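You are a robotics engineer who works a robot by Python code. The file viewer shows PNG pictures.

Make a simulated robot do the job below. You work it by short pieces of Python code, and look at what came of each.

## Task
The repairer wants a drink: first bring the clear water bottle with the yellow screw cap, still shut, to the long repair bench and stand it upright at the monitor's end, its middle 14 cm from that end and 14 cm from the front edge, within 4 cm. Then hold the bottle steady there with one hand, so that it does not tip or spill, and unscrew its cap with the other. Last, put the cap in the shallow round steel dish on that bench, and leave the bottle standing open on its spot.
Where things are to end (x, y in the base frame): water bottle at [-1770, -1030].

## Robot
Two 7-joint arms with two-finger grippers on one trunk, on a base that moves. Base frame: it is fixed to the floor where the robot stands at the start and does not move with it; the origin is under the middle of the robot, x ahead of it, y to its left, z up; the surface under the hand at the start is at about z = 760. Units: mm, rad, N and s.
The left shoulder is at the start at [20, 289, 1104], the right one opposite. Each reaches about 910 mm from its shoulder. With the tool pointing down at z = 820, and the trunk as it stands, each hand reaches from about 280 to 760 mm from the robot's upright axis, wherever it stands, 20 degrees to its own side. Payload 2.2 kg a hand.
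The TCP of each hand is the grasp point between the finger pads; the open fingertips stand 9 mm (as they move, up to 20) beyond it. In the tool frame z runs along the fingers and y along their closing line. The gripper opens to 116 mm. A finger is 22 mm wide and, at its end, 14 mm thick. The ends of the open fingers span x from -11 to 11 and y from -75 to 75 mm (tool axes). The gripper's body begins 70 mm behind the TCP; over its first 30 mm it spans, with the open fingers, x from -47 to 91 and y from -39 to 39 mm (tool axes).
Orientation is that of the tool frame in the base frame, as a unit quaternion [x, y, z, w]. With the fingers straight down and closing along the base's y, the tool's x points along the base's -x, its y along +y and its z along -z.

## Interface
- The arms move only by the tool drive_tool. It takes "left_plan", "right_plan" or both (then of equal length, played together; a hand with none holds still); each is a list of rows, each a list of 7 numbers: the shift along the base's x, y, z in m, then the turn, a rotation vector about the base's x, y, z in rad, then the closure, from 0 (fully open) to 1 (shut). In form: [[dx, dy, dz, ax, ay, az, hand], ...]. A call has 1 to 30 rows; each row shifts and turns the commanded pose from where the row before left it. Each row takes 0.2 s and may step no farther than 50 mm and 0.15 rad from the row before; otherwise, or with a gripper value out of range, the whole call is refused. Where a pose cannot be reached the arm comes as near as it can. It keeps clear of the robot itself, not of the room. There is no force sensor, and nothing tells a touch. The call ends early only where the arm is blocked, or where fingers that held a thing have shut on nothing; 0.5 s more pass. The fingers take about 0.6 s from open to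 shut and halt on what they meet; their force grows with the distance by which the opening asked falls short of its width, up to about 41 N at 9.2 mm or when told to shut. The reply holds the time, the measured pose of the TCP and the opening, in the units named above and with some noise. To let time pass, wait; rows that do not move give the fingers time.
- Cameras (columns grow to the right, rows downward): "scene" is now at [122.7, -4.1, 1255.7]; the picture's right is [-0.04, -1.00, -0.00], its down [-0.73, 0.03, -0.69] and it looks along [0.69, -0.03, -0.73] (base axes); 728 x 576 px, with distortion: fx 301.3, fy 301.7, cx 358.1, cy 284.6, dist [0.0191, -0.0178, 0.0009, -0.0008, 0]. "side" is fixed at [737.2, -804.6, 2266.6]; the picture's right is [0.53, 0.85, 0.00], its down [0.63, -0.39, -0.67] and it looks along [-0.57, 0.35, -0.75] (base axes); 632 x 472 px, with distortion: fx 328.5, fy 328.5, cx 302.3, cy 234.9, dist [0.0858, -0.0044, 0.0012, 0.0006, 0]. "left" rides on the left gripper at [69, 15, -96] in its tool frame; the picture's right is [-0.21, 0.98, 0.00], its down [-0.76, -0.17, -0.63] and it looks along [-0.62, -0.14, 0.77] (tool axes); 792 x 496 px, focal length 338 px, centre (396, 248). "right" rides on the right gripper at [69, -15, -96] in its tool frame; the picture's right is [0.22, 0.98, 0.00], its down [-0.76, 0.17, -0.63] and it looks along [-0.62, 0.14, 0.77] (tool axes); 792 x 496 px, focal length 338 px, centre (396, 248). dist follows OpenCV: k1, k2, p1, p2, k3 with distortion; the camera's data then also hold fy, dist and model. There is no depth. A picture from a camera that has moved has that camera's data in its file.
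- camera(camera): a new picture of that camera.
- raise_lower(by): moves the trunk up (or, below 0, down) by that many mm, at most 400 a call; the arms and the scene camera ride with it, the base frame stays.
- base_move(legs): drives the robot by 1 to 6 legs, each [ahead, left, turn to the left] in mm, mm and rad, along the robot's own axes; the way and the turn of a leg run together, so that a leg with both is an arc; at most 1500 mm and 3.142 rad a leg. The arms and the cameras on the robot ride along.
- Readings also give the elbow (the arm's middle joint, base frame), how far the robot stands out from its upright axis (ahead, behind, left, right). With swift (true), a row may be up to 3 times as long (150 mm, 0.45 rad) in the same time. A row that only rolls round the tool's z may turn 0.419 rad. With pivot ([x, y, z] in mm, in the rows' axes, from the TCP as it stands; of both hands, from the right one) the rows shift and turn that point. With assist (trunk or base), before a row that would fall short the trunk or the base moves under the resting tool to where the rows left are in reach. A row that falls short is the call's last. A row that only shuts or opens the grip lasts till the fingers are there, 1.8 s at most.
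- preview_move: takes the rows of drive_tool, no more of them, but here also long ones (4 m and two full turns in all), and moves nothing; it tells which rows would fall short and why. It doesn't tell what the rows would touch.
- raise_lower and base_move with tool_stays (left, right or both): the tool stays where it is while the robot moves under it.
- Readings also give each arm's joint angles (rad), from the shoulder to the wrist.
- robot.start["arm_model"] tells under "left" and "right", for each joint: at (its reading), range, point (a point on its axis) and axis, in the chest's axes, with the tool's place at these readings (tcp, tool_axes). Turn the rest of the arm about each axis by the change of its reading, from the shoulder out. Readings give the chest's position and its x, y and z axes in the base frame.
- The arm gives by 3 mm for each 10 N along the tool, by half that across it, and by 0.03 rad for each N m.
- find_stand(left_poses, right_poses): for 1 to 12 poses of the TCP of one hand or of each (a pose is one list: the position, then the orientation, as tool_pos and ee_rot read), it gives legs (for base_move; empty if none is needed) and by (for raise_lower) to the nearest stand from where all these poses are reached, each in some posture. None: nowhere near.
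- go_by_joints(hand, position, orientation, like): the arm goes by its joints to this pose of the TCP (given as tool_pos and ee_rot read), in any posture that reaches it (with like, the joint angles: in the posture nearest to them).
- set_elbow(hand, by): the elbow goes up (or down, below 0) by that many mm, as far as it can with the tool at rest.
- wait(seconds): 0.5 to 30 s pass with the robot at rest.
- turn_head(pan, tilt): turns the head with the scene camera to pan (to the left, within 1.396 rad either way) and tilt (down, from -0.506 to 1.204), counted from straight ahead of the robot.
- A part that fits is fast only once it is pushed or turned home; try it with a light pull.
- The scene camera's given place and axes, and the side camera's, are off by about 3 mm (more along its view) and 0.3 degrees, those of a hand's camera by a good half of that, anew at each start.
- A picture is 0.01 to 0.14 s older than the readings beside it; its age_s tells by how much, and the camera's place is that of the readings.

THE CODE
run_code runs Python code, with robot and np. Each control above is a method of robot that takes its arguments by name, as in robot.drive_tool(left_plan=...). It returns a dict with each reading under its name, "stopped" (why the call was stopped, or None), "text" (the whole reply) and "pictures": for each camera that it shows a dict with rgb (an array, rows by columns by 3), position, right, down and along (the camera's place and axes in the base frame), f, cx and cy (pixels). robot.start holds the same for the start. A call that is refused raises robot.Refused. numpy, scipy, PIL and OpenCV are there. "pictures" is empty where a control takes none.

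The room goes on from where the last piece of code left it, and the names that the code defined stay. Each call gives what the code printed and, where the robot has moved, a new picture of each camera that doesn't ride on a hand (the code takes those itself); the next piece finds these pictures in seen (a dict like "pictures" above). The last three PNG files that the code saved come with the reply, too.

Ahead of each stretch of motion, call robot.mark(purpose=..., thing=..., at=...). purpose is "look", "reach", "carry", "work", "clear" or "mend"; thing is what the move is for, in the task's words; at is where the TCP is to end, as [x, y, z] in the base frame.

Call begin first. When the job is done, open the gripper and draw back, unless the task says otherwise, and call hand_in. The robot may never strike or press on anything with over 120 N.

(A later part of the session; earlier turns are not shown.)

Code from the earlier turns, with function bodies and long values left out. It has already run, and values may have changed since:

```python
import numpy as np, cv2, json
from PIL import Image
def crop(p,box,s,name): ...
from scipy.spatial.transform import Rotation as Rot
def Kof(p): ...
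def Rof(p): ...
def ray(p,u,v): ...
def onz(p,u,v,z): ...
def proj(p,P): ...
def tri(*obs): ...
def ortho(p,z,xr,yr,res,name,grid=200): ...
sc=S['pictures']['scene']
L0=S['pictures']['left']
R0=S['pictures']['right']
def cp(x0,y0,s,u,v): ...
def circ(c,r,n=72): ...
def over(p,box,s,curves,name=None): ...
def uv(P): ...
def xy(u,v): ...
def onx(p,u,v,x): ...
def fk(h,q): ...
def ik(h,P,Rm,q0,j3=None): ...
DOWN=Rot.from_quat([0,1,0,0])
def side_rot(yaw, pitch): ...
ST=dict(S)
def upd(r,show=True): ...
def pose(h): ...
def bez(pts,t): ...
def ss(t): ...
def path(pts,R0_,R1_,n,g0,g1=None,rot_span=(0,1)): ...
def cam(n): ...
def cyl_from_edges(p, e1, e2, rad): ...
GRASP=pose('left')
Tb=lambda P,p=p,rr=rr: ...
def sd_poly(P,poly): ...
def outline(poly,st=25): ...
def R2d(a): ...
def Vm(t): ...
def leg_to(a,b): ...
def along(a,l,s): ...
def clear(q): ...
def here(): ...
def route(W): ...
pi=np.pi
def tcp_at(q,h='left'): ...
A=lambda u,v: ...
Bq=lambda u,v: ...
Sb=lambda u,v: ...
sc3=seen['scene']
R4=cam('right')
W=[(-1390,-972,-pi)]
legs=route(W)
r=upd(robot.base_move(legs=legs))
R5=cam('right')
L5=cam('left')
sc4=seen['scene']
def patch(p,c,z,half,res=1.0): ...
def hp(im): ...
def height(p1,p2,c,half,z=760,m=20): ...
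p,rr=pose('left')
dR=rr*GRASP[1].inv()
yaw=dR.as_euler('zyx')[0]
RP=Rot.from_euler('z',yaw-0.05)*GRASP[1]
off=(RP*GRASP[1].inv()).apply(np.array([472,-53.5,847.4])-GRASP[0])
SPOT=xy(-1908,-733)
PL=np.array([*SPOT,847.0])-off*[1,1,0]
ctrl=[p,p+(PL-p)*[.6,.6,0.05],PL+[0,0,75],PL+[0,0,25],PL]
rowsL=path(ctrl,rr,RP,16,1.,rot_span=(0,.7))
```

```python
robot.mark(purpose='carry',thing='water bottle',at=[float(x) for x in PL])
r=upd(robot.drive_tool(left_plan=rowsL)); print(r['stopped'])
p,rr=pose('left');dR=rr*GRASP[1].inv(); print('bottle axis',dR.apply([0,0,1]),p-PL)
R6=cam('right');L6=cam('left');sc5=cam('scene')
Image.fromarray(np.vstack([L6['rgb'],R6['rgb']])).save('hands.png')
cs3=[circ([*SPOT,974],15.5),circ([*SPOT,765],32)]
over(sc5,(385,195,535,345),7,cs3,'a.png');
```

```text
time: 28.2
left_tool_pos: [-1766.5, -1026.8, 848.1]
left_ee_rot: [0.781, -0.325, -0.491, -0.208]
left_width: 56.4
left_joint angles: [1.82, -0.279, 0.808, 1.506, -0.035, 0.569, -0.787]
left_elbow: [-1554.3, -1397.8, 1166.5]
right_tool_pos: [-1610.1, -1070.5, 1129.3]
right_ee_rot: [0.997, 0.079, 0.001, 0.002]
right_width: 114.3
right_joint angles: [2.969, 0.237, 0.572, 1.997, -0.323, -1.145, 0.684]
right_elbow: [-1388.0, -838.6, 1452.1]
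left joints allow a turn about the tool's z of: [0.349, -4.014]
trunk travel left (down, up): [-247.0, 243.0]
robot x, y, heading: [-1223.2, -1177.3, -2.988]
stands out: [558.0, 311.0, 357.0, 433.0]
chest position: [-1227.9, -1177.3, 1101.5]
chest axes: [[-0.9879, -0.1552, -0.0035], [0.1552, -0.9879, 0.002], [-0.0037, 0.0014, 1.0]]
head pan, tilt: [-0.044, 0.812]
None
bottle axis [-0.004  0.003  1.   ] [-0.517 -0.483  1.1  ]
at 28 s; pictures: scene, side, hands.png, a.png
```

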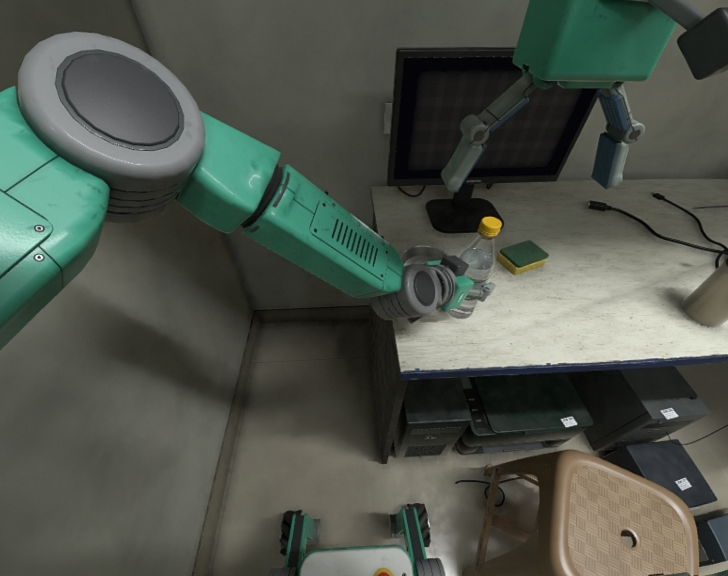

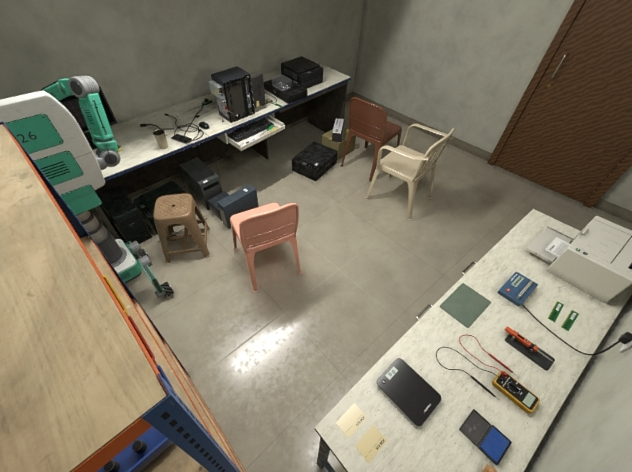

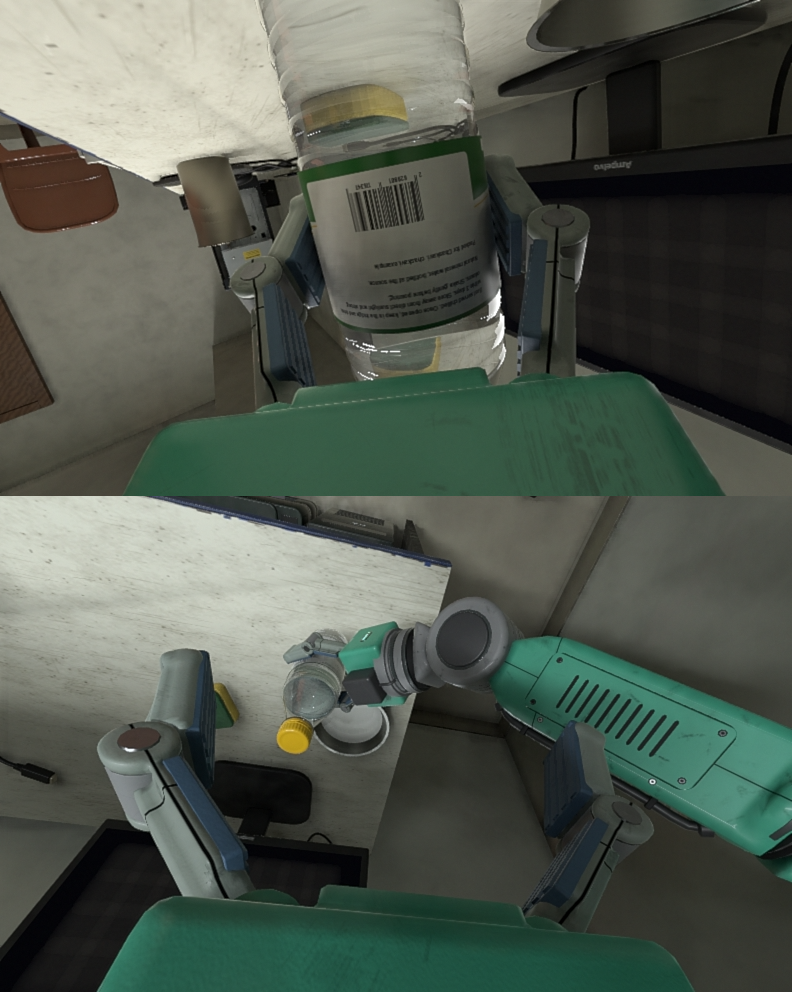

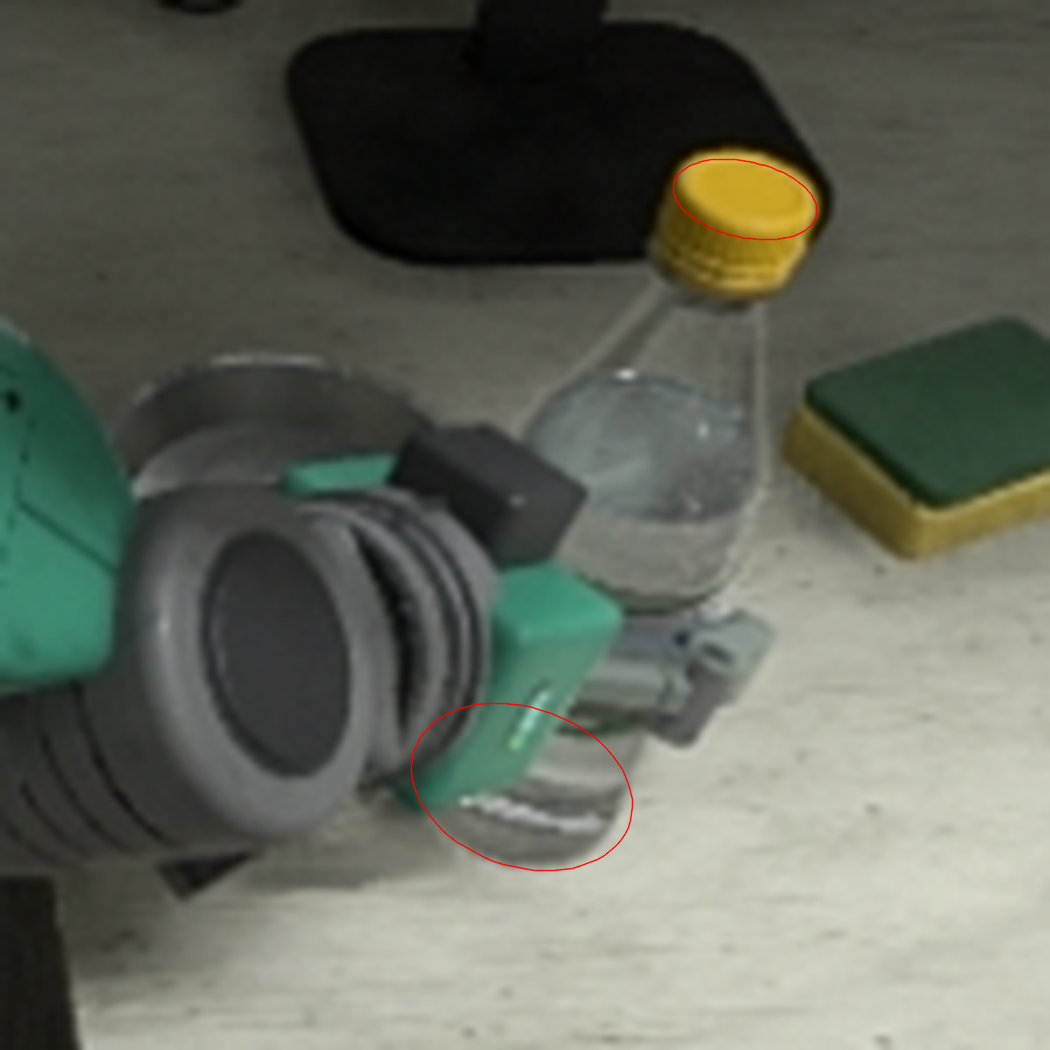

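```python
def ymask(p,c,w=40):
    im=p['rgb'].astype('f4');u,v=[int(round(a)) for a in c]
    x0,y0=max(u-w,0),max(v-w,0);sub=im[y0:v+w,x0:u+w]
    sub=cv2.resize(sub,None,fx=4,fy=4,interpolation=cv2.INTER_CUBIC)
    return sub,x0,y0
crop(R6,(260,200,330,275),12,'a.png')
CAP=np.array([*(SPOT+[-1.5,-0.5]),974.])
a=over(R6,(260,200,330,275),12,[circ(CAP,15.3),circ(CAP-[0,0,13.5],15.3),[CAP]],'a.png')
pR,rR=pose('right')
HEAD=-2.988
def downrot(y): return Rot.from_euler('z',y)*DOWN
def trap(n,k=3):
    w=np.minimum(np.minimum(np.arange(1,n+1),np.arange(n,0,-1)),k).astype(float);return w/w.sum()
def path2(pts,R0_,R1_,n,g,k=3):
    rv=(R1_*R0_.inv()).as_rotvec();w=trap(n,k);rows=[];pp=bez(pts,0)
    for i in range(n):
        p=bez(pts,ss((i+1)/n));gi=g[i] if hasattr(g,'__len__') else g
        rows.append([float(x) for x in (*((p-pp)/1000),*(rv*w[i]),gi)]);pp=p
    a=np.array(rows); print('max step',np.linalg.norm(a[:,:3],axis=1).max().round(4),np.linalg.norm(a[:,3:6],axis=1).max().round(3))
    return rows
HOV=CAP+[0,0,45]
for pre in (2.0,2.2,2.35):
    RH=downrot(HEAD-pre)
    rowsR=path2([pR,pR+(HOV-pR)*[.7,.7,.2],HOV+[0,0,35],HOV],rR,RH,18,0.5)
    print(pre,robot.preview_move(right_plan=rowsR+[[0,0,-.04,0,0,0,.5]]+[[0,0,0,0,0,1.,.5]]*5+[[0,0,0,0,0,.2,.5]]*5)['text'])
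```

```text
max step 0.0196 0.125
2.0 every row is in reach
max step 0.0196 0.138
2.2 every row is in reach
max step 0.0196 0.147
2.35 every row is in reach
at 28 s; pictures: scene, side, a.png
```

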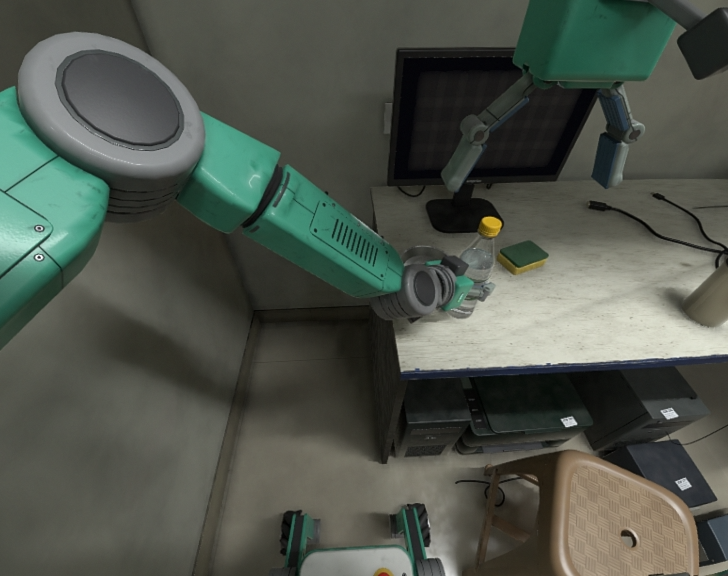

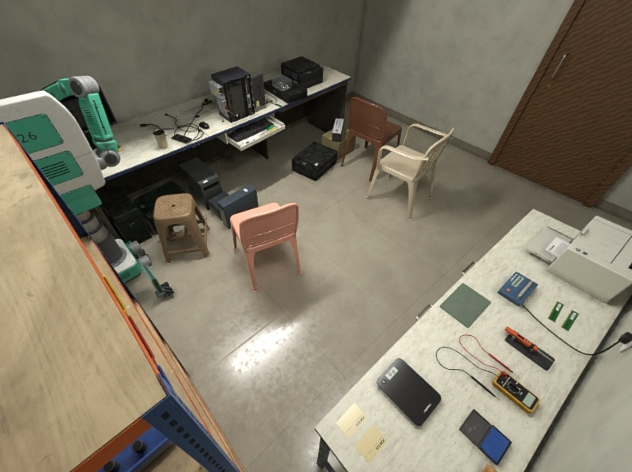

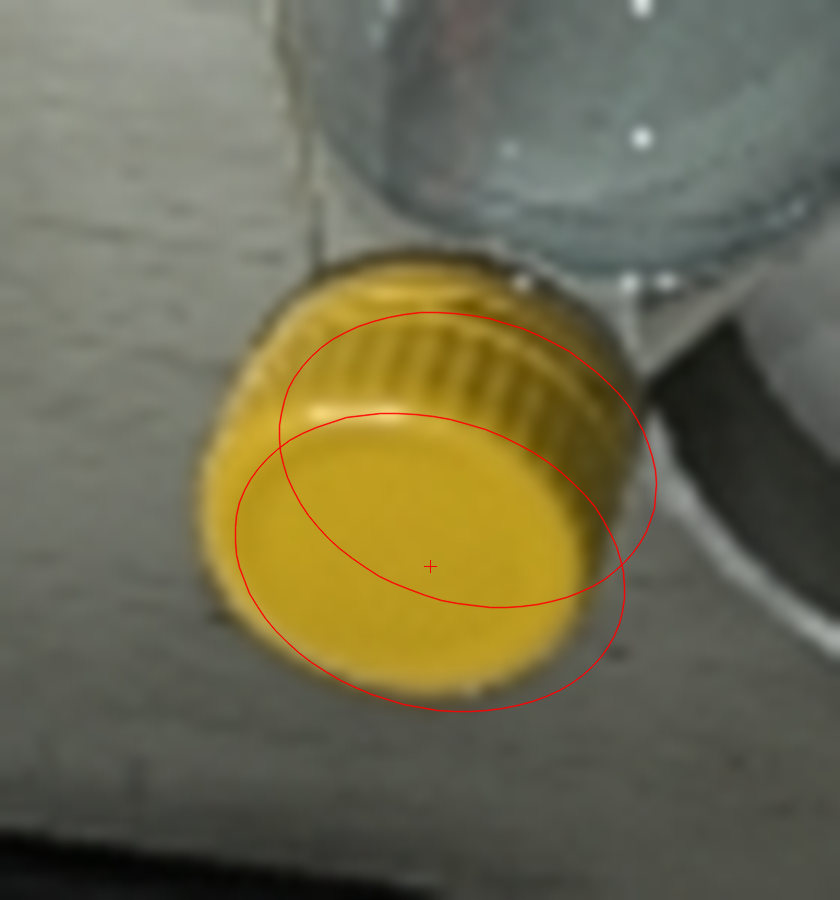

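```python
RH=downrot(HEAD-2.25); HOV=CAP+[0,1.5,42]
rowsR=path2([pR,pR+(HOV-pR)*[.7,.7,.2],HOV+[0,0,35],HOV],rR,RH,18,[min(0.55,0.07*(i+1)) for i in range(18)])
rowsL=[[0,0,0,0,0,0,g] for g in [0.52,0.46,0.40,0.33]+[0.33]*14]
robot.mark(purpose='reach',thing='yellow screw cap',at=[float(x) for x in HOV])
r=upd(robot.drive_tool(left_plan=rowsL,right_plan=rowsR)); print(r['stopped'])
R7=cam('right');L7=cam('left');sc6=cam('scene')
Image.fromarray(np.vstack([L7['rgb'],R7['rgb']])).save('hands.png')
over(sc6,(400,120,580,345),6,cs3,'a.png');
```

```text
max step 0.0198 0.141
time: 32.9
left_tool_pos: [-1766.6, -1025.7, 846.8]
left_ee_rot: [0.781, -0.325, -0.491, -0.208]
left_width: 76.5
left_joint angles: [1.819, -0.283, 0.808, 1.504, -0.033, 0.571, -0.787]
left_elbow: [-1553.6, -1397.6, 1165.5]
right_tool_pos: [-1767.3, -1027.6, 1017.9]
right_ee_rot: [-0.499, 0.867, -0.003, 0.001]
right_width: 50.4
right_joint angles: [2.635, -0.044, 0.113, 1.709, -0.017, -0.923, 2.384]
right_elbow: [-1487.6, -945.3, 1406.0]
left joints allow a turn about the tool's z of: [0.349, -4.014]
right joints allow a turn about the tool's z of: [0.873, -6.109]
trunk travel left (down, up): [-247.0, 243.0]
robot x, y, heading: [-1223.1, -1177.3, -2.988]
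stands out: [566.0, 310.0, 358.0, 350.0]
chest position: [-1229.1, -1175.9, 1101.7]
chest axes: [[-0.9879, -0.1552, -0.0042], [0.1552, -0.9879, 0.0017], [-0.0044, 0.001, 1.0]]
head pan, tilt: [-0.044, 0.812]
None
at 33 s; pictures: scene, side, hands.png, a.png
```

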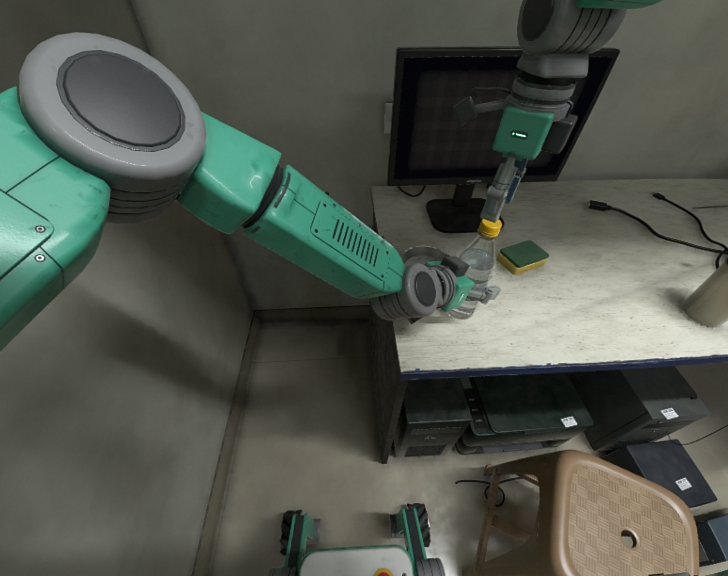

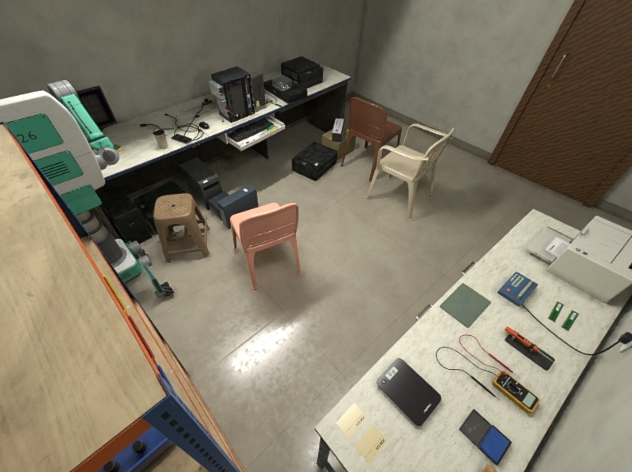

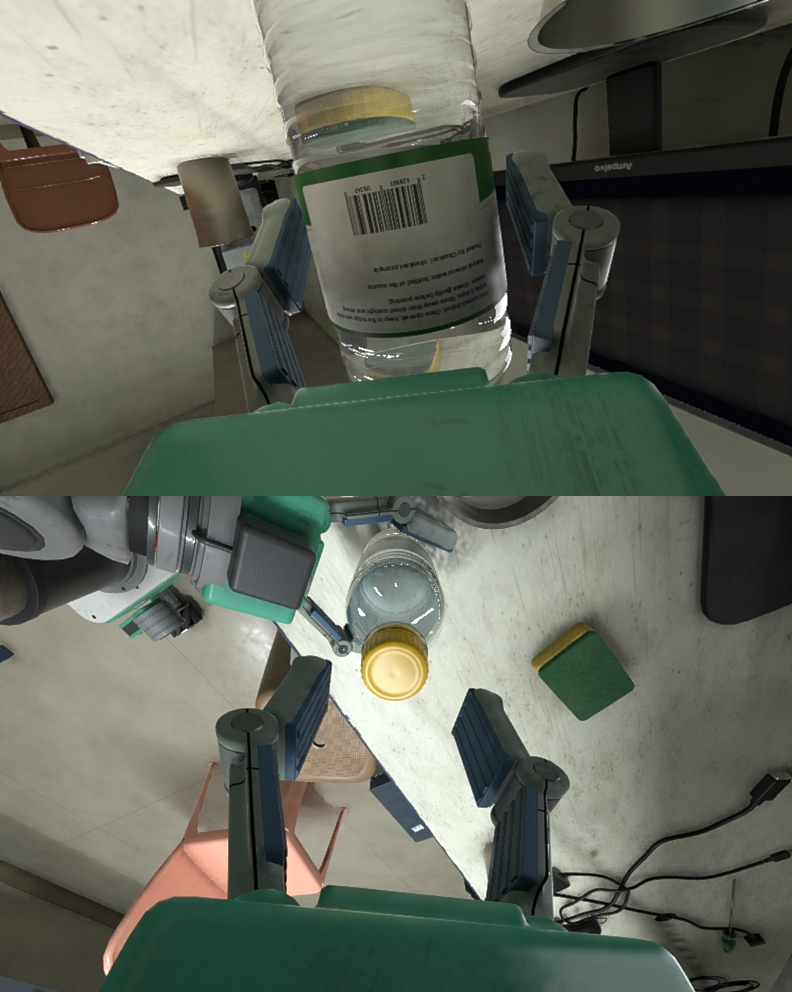

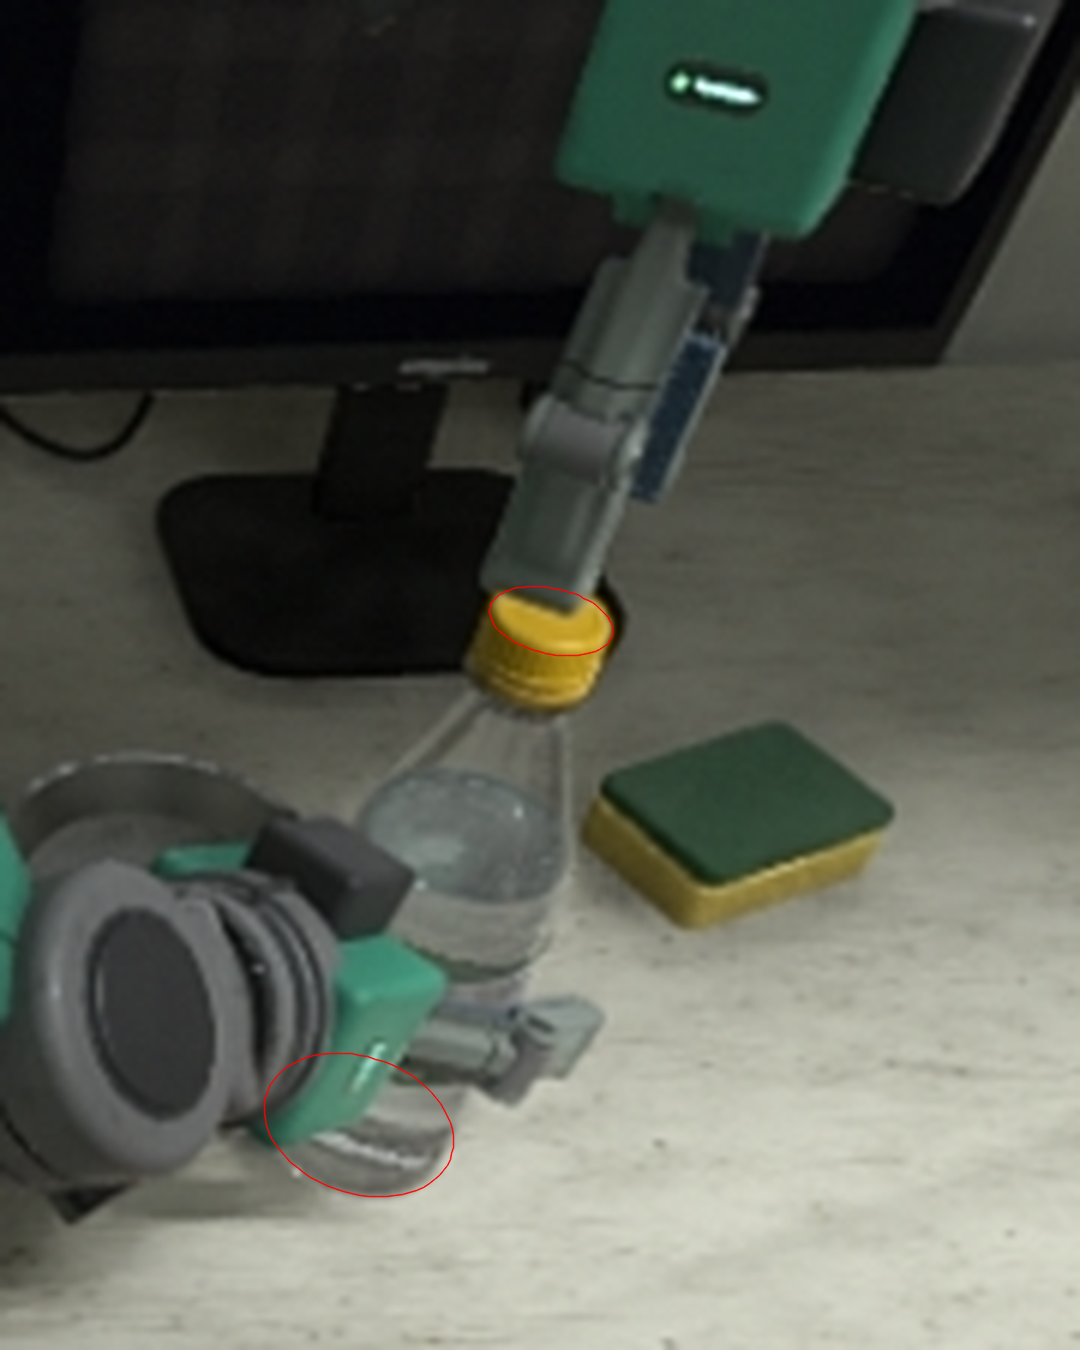

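```python
robot.mark(purpose='work',thing='water bottle (hold it steady)',at=ST['left_tool_pos'])
r=upd(robot.drive_tool(left_plan=[[0,0,0,0,0,0,1.]]),False); print(r['stopped'],ST['left_width'],ST['left_tool_pos'],ST['right_tool_pos'],ST['right_ee_rot'])
R8=cam('right');L8=cam('left')
pR,rR=pose('right')
T=lambda P:rR.apply(np.array(P,float))+pR
print('cam in tool',rR.inv().apply(R8['position']-pR))
w=ST['right_width']/2
pads=[T([[11,s*w,20],[-11,s*w,20],[-11,s*w,-15],[11,s*w,-15],[11,s*w,20]]) for s in (1,-1)]
over(R8,(250,100,550,330),5,pads+[circ(CAP,15.3),[CAP]],'a.png')
crop(R8,(345,115,445,215),10,'b.png')
```

```text
None 56.5 [-1766.6, -1026.1, 847.2] [-1767.2, -1027.5, 1017.9] [-0.499, 0.867, -0.003, 0.001]
cam in tool [ 68.12  -15.926 -95.417]
at 34 s; pictures: scene, side, a.png, b.png
```

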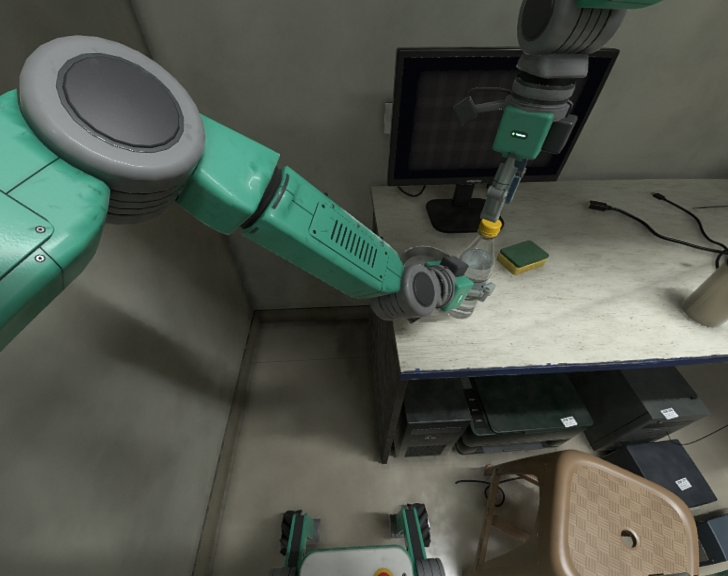

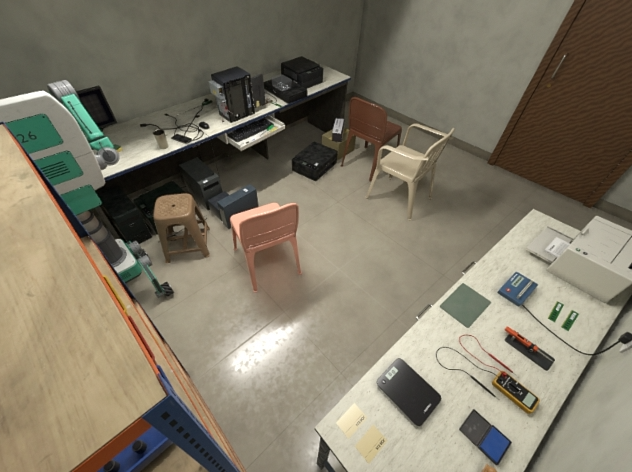

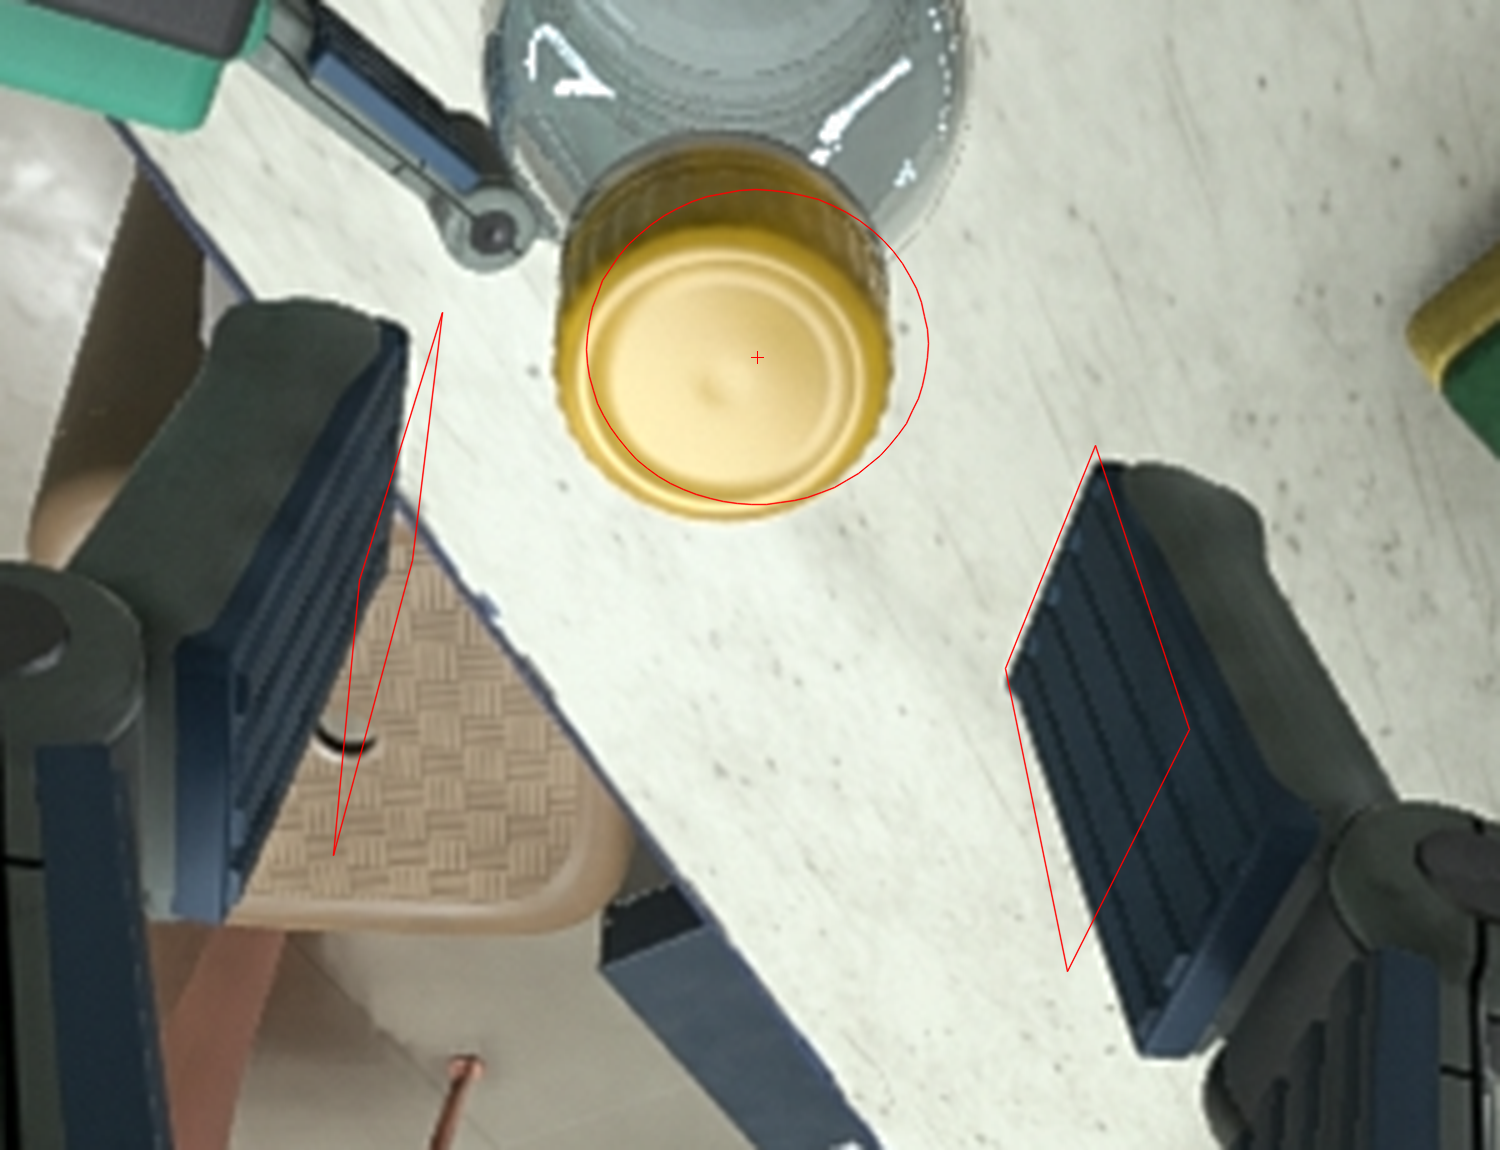

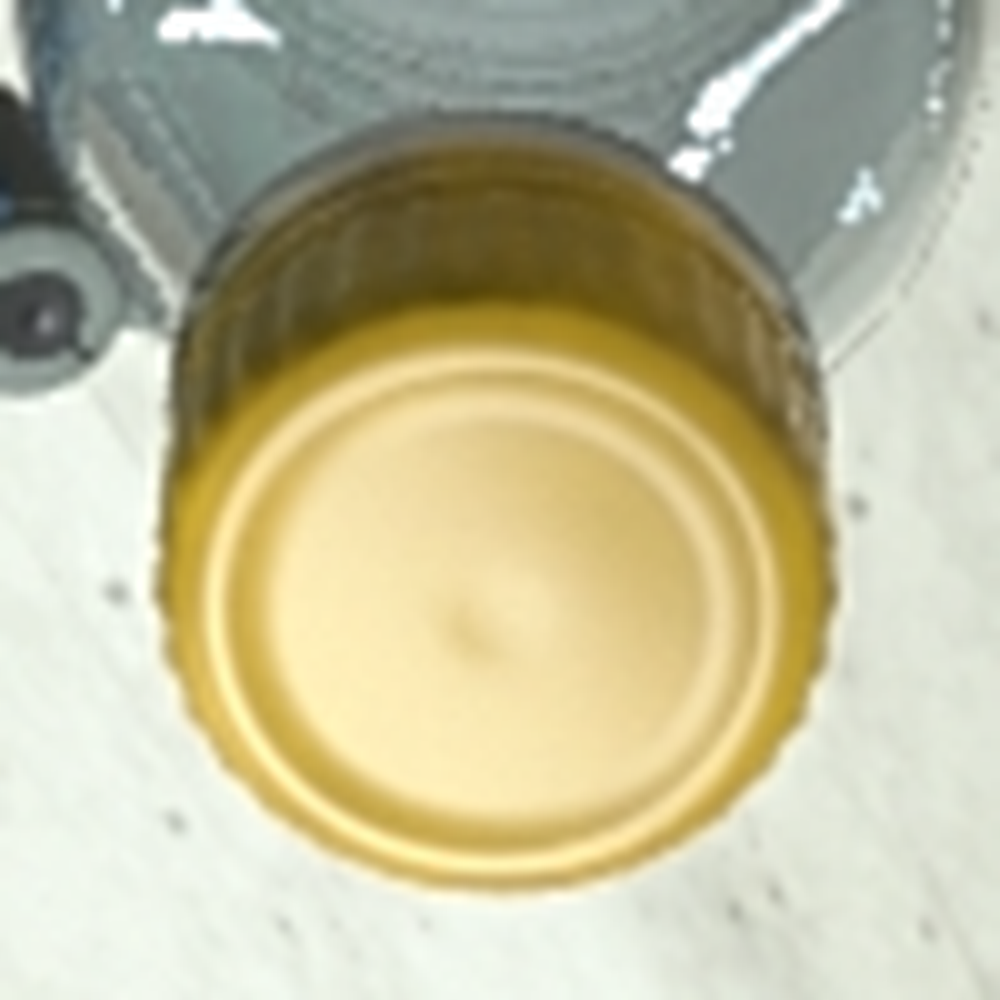

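```python
sc7=seen['scene']
ring=[(492,357),(495,864),(213,610),(772,615),(295,430),(692,435),(298,790),(690,793)]
outer=[(160,590),(837,590),(500,897),(245,785),(750,790),(190,705),(808,705),(360,870),(630,873)]
def fitc(P):
    P=np.array(P)[:,:2];s=np.linalg.lstsq(np.c_[2*P,np.ones(len(P))],(P**2).sum(1),rcond=None)[0];return s[:2],np.sqrt(s[2]+s[:2]@s[:2])
for z in (970,972,974,976):
    c,ra=fitc([onz(R8,*cp(345,115,10,u,v),z) for u,v in ring]);c2,rb=fitc([onz(R8,*cp(345,115,10,u,v),z-1.5) for u,v in outer]);print(z,c,ra,c2,rb)
c,_=fitc([onz(R8,*cp(345,115,10,u,v),974) for u,v in ring]);q8=proj(R8,[*c,974])[0]
print('R6+R8',tri((R8,*q8),(R6,*cp(260,200,12,392,553))))
print('sc5+R8',tri((R8,*q8),(sc5,*cp(385,195,7,745,193))))
print('all',tri((R8,*q8),(sc5,*cp(385,195,7,745,193)),(R6,*cp(260,200,12,392,553))))
# finger pad corners by mirror symmetry
def sym(a,b):
    o,d=ray(R8,*cp(250,100,5,*a));_,e=ray(R8,*cp(250,100,5,*b))
    o=rR.inv().apply(o-pR);d=rR.inv().apply(d);e=rR.inv().apply(e);out=[]
    return o,d,e
for a,b,x in [((408,335),(1095,467),10),((388,578),(1007,682),-10),((228,650),(1275,795),10),((225,915),(1140,1050),-10)]:
    o,d,e=sym(a,b);print(o+d*(x-o[0])/d[0],o+e*(x-o[0])/e[0])
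over(sc7,(465,180,525,260),14,pads+[circ([*c,974],15.2),circ([*c,960.5],15.2)],'a.png');
```

```text
970 [-1763.697 -1024.345] 13.035565379702957 [-1763.935 -1024.34 ] 15.813378786036115
972 [-1764.037 -1025.316] 12.85388502620271 [-1764.268 -1025.301] 15.595263216542095
974 [-1764.377 -1026.287] 12.672204672345897 [-1764.602 -1026.262] 15.377147647165602
976 [-1764.717 -1027.258] 12.49052431862026 [-1764.935 -1027.223] 15.159032077604524
R6+R8 (array([-1765.12 , -1026.216,   976.42 ]), [1.2, 1.2])
sc5+R8 (array([-1764.94 , -1028.272,   976.932]), [0.5, 0.5])
all (array([-1765.387, -1026.996,   976.413]), [0.8, 1.5, 1.9])
[ 10.    -27.246  17.493] [10.    25.271 18.424]
[-10.    -26.58   15.516] [-10.     24.588  16.639]
[ 10.    -30.94  -22.134] [ 10.     30.253 -18.704]
[-10.    -30.408 -22.556] [-10.     28.695 -22.209]
at 34 s; pictures: a.png
```

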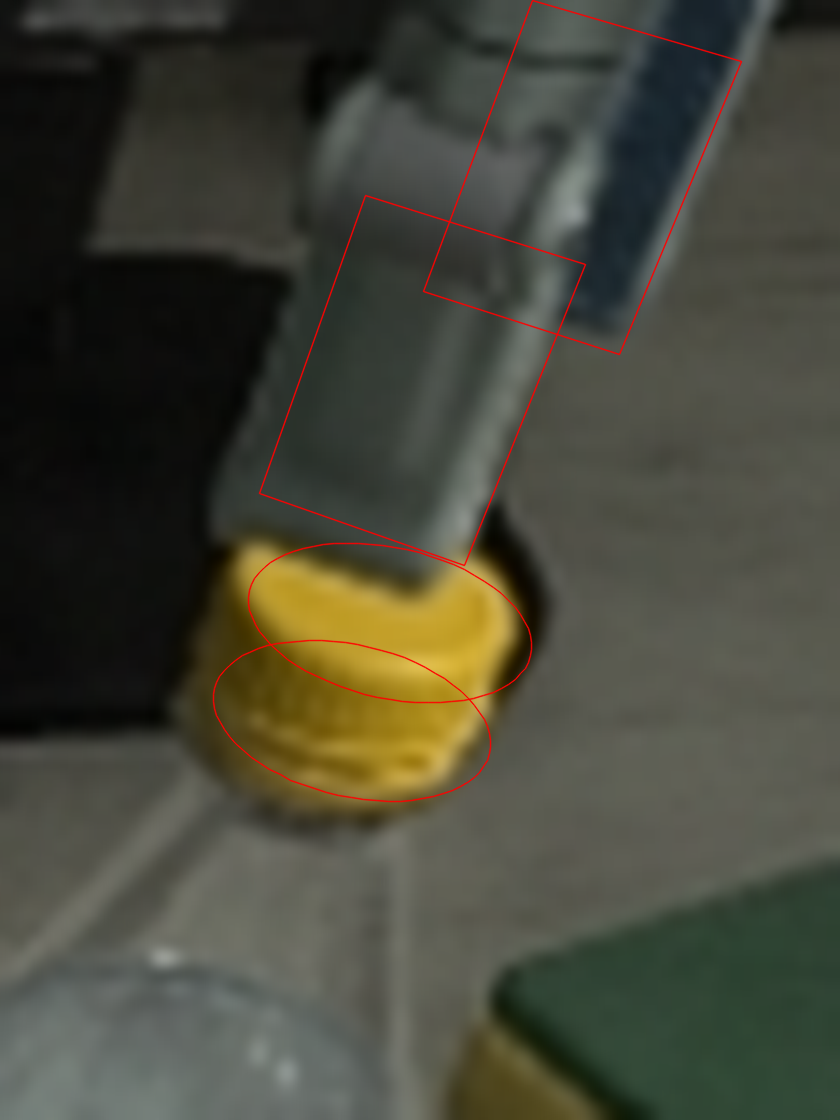

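```python
CAP=np.array([-1765.5,-1026.6,975.5]); GC=CAP+[0,0,6]
robot.mark(purpose='reach',thing='yellow screw cap',at=[float(x) for x in GC])
r=upd(robot.drive_tool(right_plan=path2([pR,GC],rR,rR,5,0.55))); print(r['stopped'])
R9=cam('right');sc8=cam('scene')
pR,rR=pose('right')
a=over(R9,(270,140,530,340),4,[circ(CAP,12.55),[CAP],[T([0,0,6])]])
b=over(sc8,(465,180,525,260),10,[circ(CAP,15.2)])
Image.fromarray(np.hstack([a,b])).save('a.png')
```

```text
max step 0.0108 0.0
time: 35.6
left_tool_pos: [-1766.7, -1026.1, 847.2]
left_ee_rot: [0.778, -0.326, -0.494, -0.209]
left_width: 56.5
left_joint angles: [1.813, -0.278, 0.81, 1.506, -0.049, 0.574, -0.785]
left_elbow: [-1550.9, -1399.7, 1163.5]
right_tool_pos: [-1765.9, -1027.2, 981.6]
right_ee_rot: [-0.499, 0.867, -0.003, 0.001]
right_width: 50.4
right_joint angles: [2.583, -0.054, 0.105, 1.745, -0.01, -0.834, 2.375]
right_elbow: [-1501.4, -952.0, 1394.2]
right joints allow a turn about the tool's z of: [0.873, -6.283]
trunk travel left (down, up): [-247.0, 243.0]
robot x, y, heading: [-1223.1, -1177.3, -2.988]
stands out: [563.0, 310.0, 358.0, 351.0]
chest position: [-1229.0, -1175.9, 1101.8]
chest axes: [[-0.9879, -0.1552, -0.0041], [0.1552, -0.9879, 0.0017], [-0.0043, 0.001, 1.0]]
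head pan, tilt: [-0.044, 0.812]
None
at 36 s; pictures: scene, side, a.png
```

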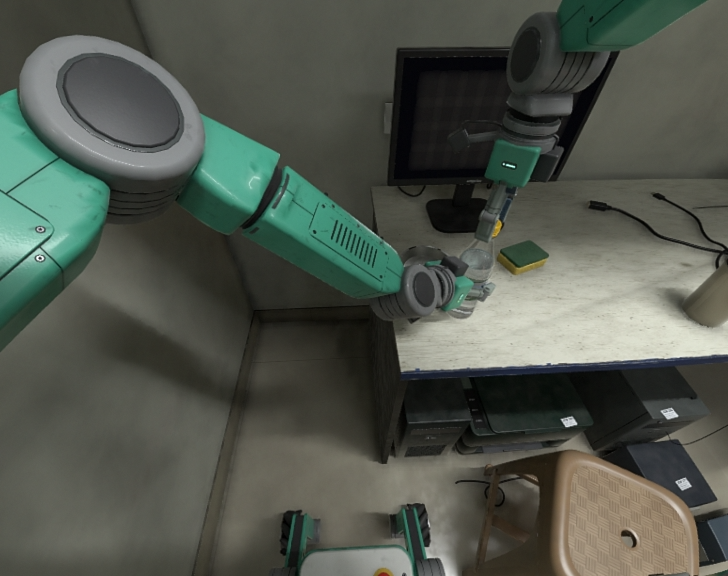

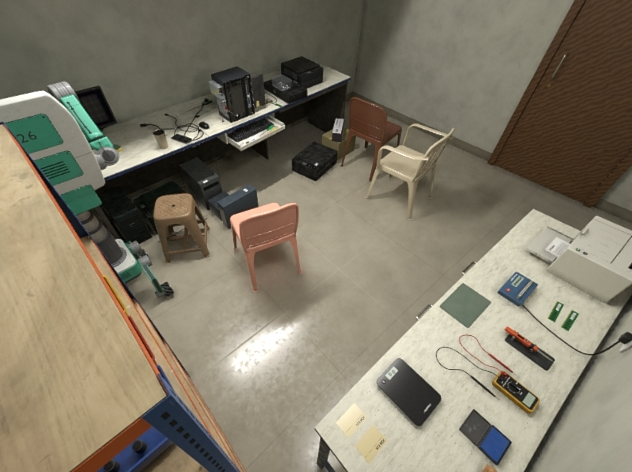

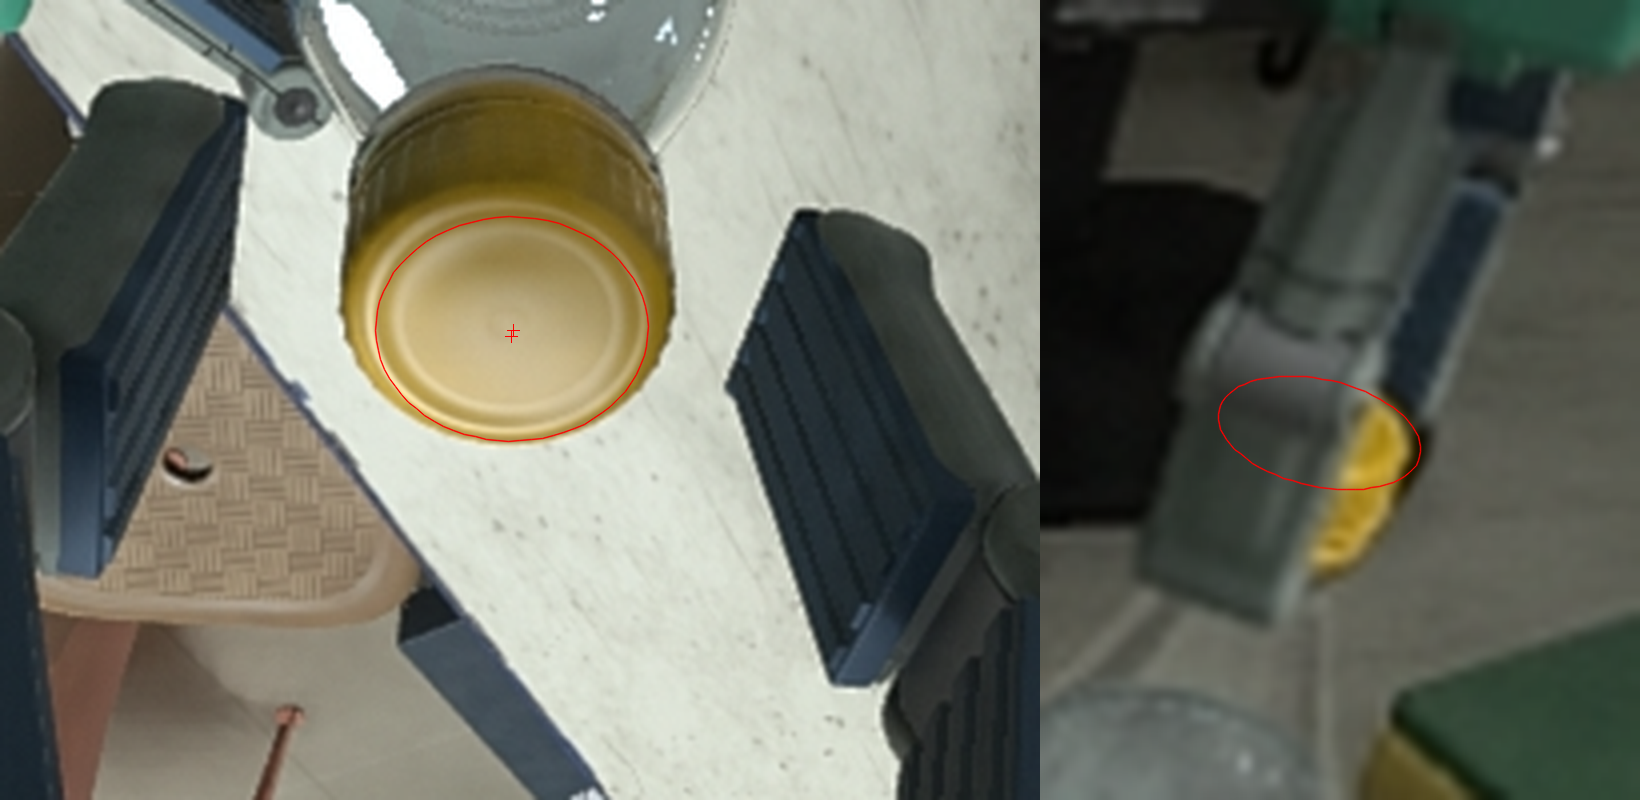

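```python
def edgepts(p,c,rad,z,angs):
    g=p['rgb'].astype('f4');y=(g[...,0]+g[...,1])/2-g[...,2];y=y/(g.mean(2)+20);out=[]
    for a in angs:
        rs=np.linspace(rad-4,rad+4,161);q=proj(p,np.c_[c[0]+rs*np.cos(a),c[1]+rs*np.sin(a),np.full_like(rs,z)]).astype('f4')
        v=cv2.remap(g[...,2],q[None,:,0],q[None,:,1],cv2.INTER_CUBIC)[0];d=np.convolve(np.gradient(v),np.ones(7)/7,'same')
        out.append(q[np.argmax(d)])
    return out
res={}
for n,p in (('R8',R8),('R9',R9)):
    d=CAP[:2]-p['position'][:2];a0=np.arctan2(d[1],d[0]);E=edgepts(p,CAP,15.2,974,a0+np.linspace(-1.6,1.6,41))
    for z in (971,972.5,974,975.5,977):
        P=[onz(p,*e,z) for e in E];c,ra=fitc(P);print(n,z,c,round(ra,2),np.std(np.linalg.norm(np.array(P)[:,:2]-c,axis=1)).round(2),rR.inv().apply(np.array([*c,z])-pR))
print(rR.inv().apply(R9['position']-pR))
```

```text
R8 971 [-1764.298 -1025.745] 15.58 0.1 [-2.076 -0.589 10.601]
R8 972.5 [-1764.548 -1026.463] 15.41 0.1 [-1.327 -0.742  9.103]
R8 974 [-1764.799 -1027.182] 15.25 0.1 [-0.578 -0.896  7.605]
R8 975.5 [-1765.049 -1027.9  ] 15.09 0.1 [ 0.171 -1.05   6.107]
R8 977 [-1765.3   -1028.619] 14.92 0.1 [ 0.92  -1.203  4.609]
R9 971 [-1764.841 -1025.861] 15.7 0.08 [-1.703 -0.177 10.599]
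R9 972.5 [-1765.155 -1026.83 ] 15.48 0.08 [-0.706 -0.402  9.102]
R9 974 [-1765.468 -1027.798] 15.26 0.08 [ 0.291 -0.627  7.604]
R9 975.5 [-1765.782 -1028.767] 15.04 0.08 [ 1.288 -0.851  6.107]
R9 977 [-1766.096 -1029.736] 14.82 0.08 [ 2.285 -1.076  4.61 ]
[ 69.359 -16.187 -96.114]
at 36 s; pictures: none, as the robot has not moved
```

```python
r=upd(robot.drive_tool(right_plan=[[0,0,0,0,0,0,1.]]),False); print(r['stopped'],ST['right_width'],ST['right_tool_pos'],ST['right_ee_rot'],ST['left_tool_pos'],ST['left_width'])
R10=cam('right');L10=cam('left');sc9=cam('scene')
a=over(R10,(270,140,530,340),4,[])
b=over(sc9,(465,180,525,260),10,[])
Image.fromarray(np.hstack([a,b])).save('a.png')
```

```text
None 29.5 [-1765.9, -1027.0, 981.2] [-0.5, 0.866, -0.004, 0.002] [-1766.6, -1026.0, 847.2] 56.5
at 37 s; pictures: scene, side, a.png
```

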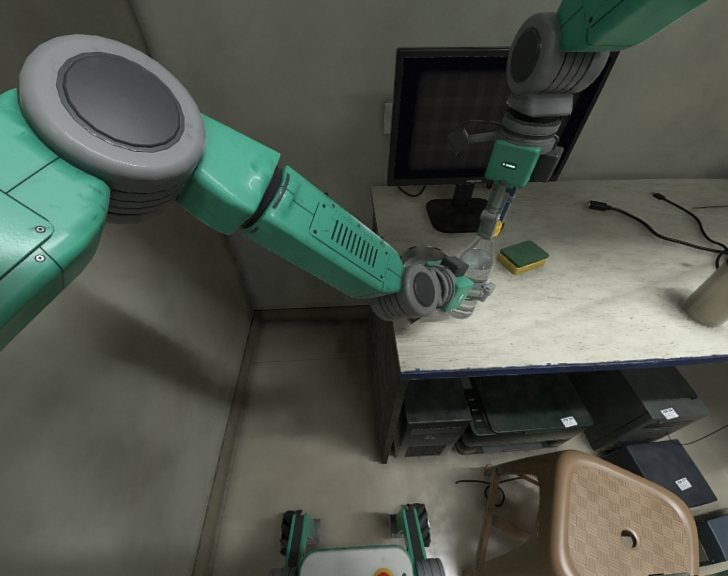

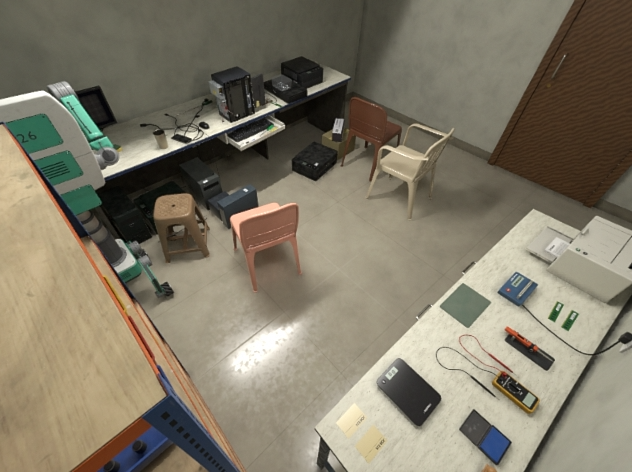

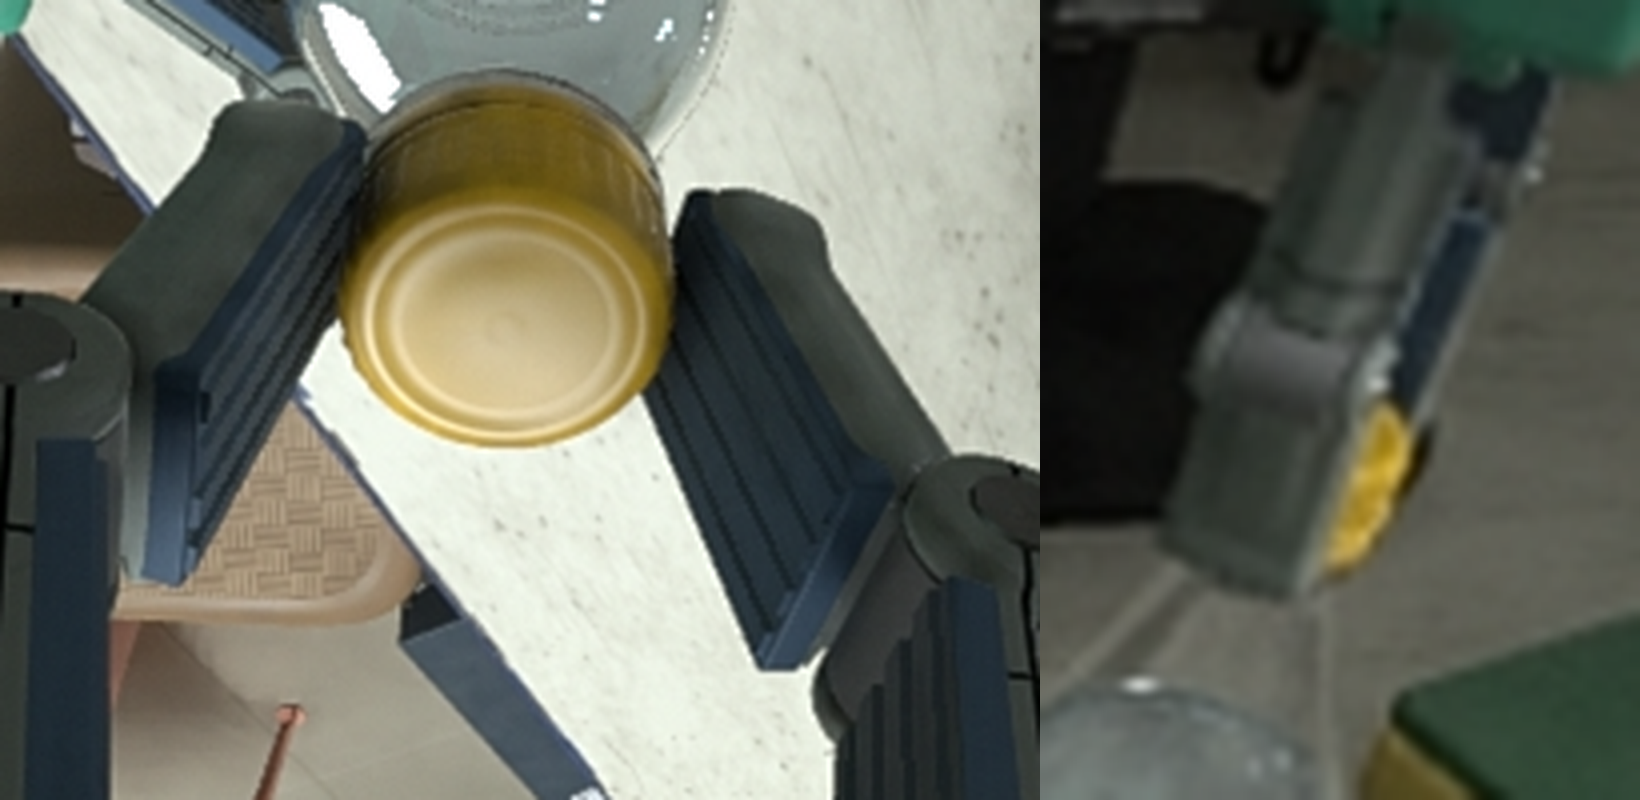

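```python
def turn_rows(ang,n,pitch=3.0,k=3):
    return [[0,0,float(w*ang*pitch/(2*pi)/1000),0,0,float(w*ang),1.] for w in trap(n,k)]
robot.mark(purpose='work',thing='yellow screw cap',at=[float(x) for x in GC+[0,0,3]])
r=upd(robot.drive_tool(right_plan=turn_rows(1.6,13))); print(r['stopped'])
R11=cam('right');L11=cam('left');sc10=cam('scene')
a=over(R11,(270,140,530,340),4,[])
b=over(sc10,(465,180,525,260),10,[])
Image.fromarray(np.hstack([a,b])).save('a.png')
Image.fromarray(np.hstack([L10['rgb'],L11['rgb']])).save('b.png')
```

```text
time: 40.1
left_tool_pos: [-1766.7, -1026.0, 847.2]
left_ee_rot: [0.778, -0.326, -0.495, -0.209]
left_width: 56.5
left_joint angles: [1.815, -0.278, 0.808, 1.508, -0.047, 0.578, -0.787]
left_elbow: [-1551.2, -1402.0, 1167.7]
right_tool_pos: [-1767.2, -1025.9, 982.5]
right_ee_rot: [0.97, -0.245, 0.001, -0.003]
right_width: 29.5
right_joint angles: [2.503, 0.246, 0.405, 1.744, -0.55, -0.934, 1.204]
right_elbow: [-1532.0, -857.4, 1373.1]
right joints allow a turn about the tool's z of: [2.443, -4.538]
trunk travel left (down, up): [-247.0, 243.0]
robot x, y, heading: [-1223.1, -1177.3, -2.988]
stands out: [570.0, 310.0, 357.0, 440.0]
chest position: [-1229.4, -1175.5, 1102.1]
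chest axes: [[-0.9879, -0.1552, -0.0044], [0.1552, -0.9879, 0.0021], [-0.0047, 0.0014, 1.0]]
head pan, tilt: [-0.044, 0.812]
None
at 40 s; pictures: scene, side, a.png, b.png
```

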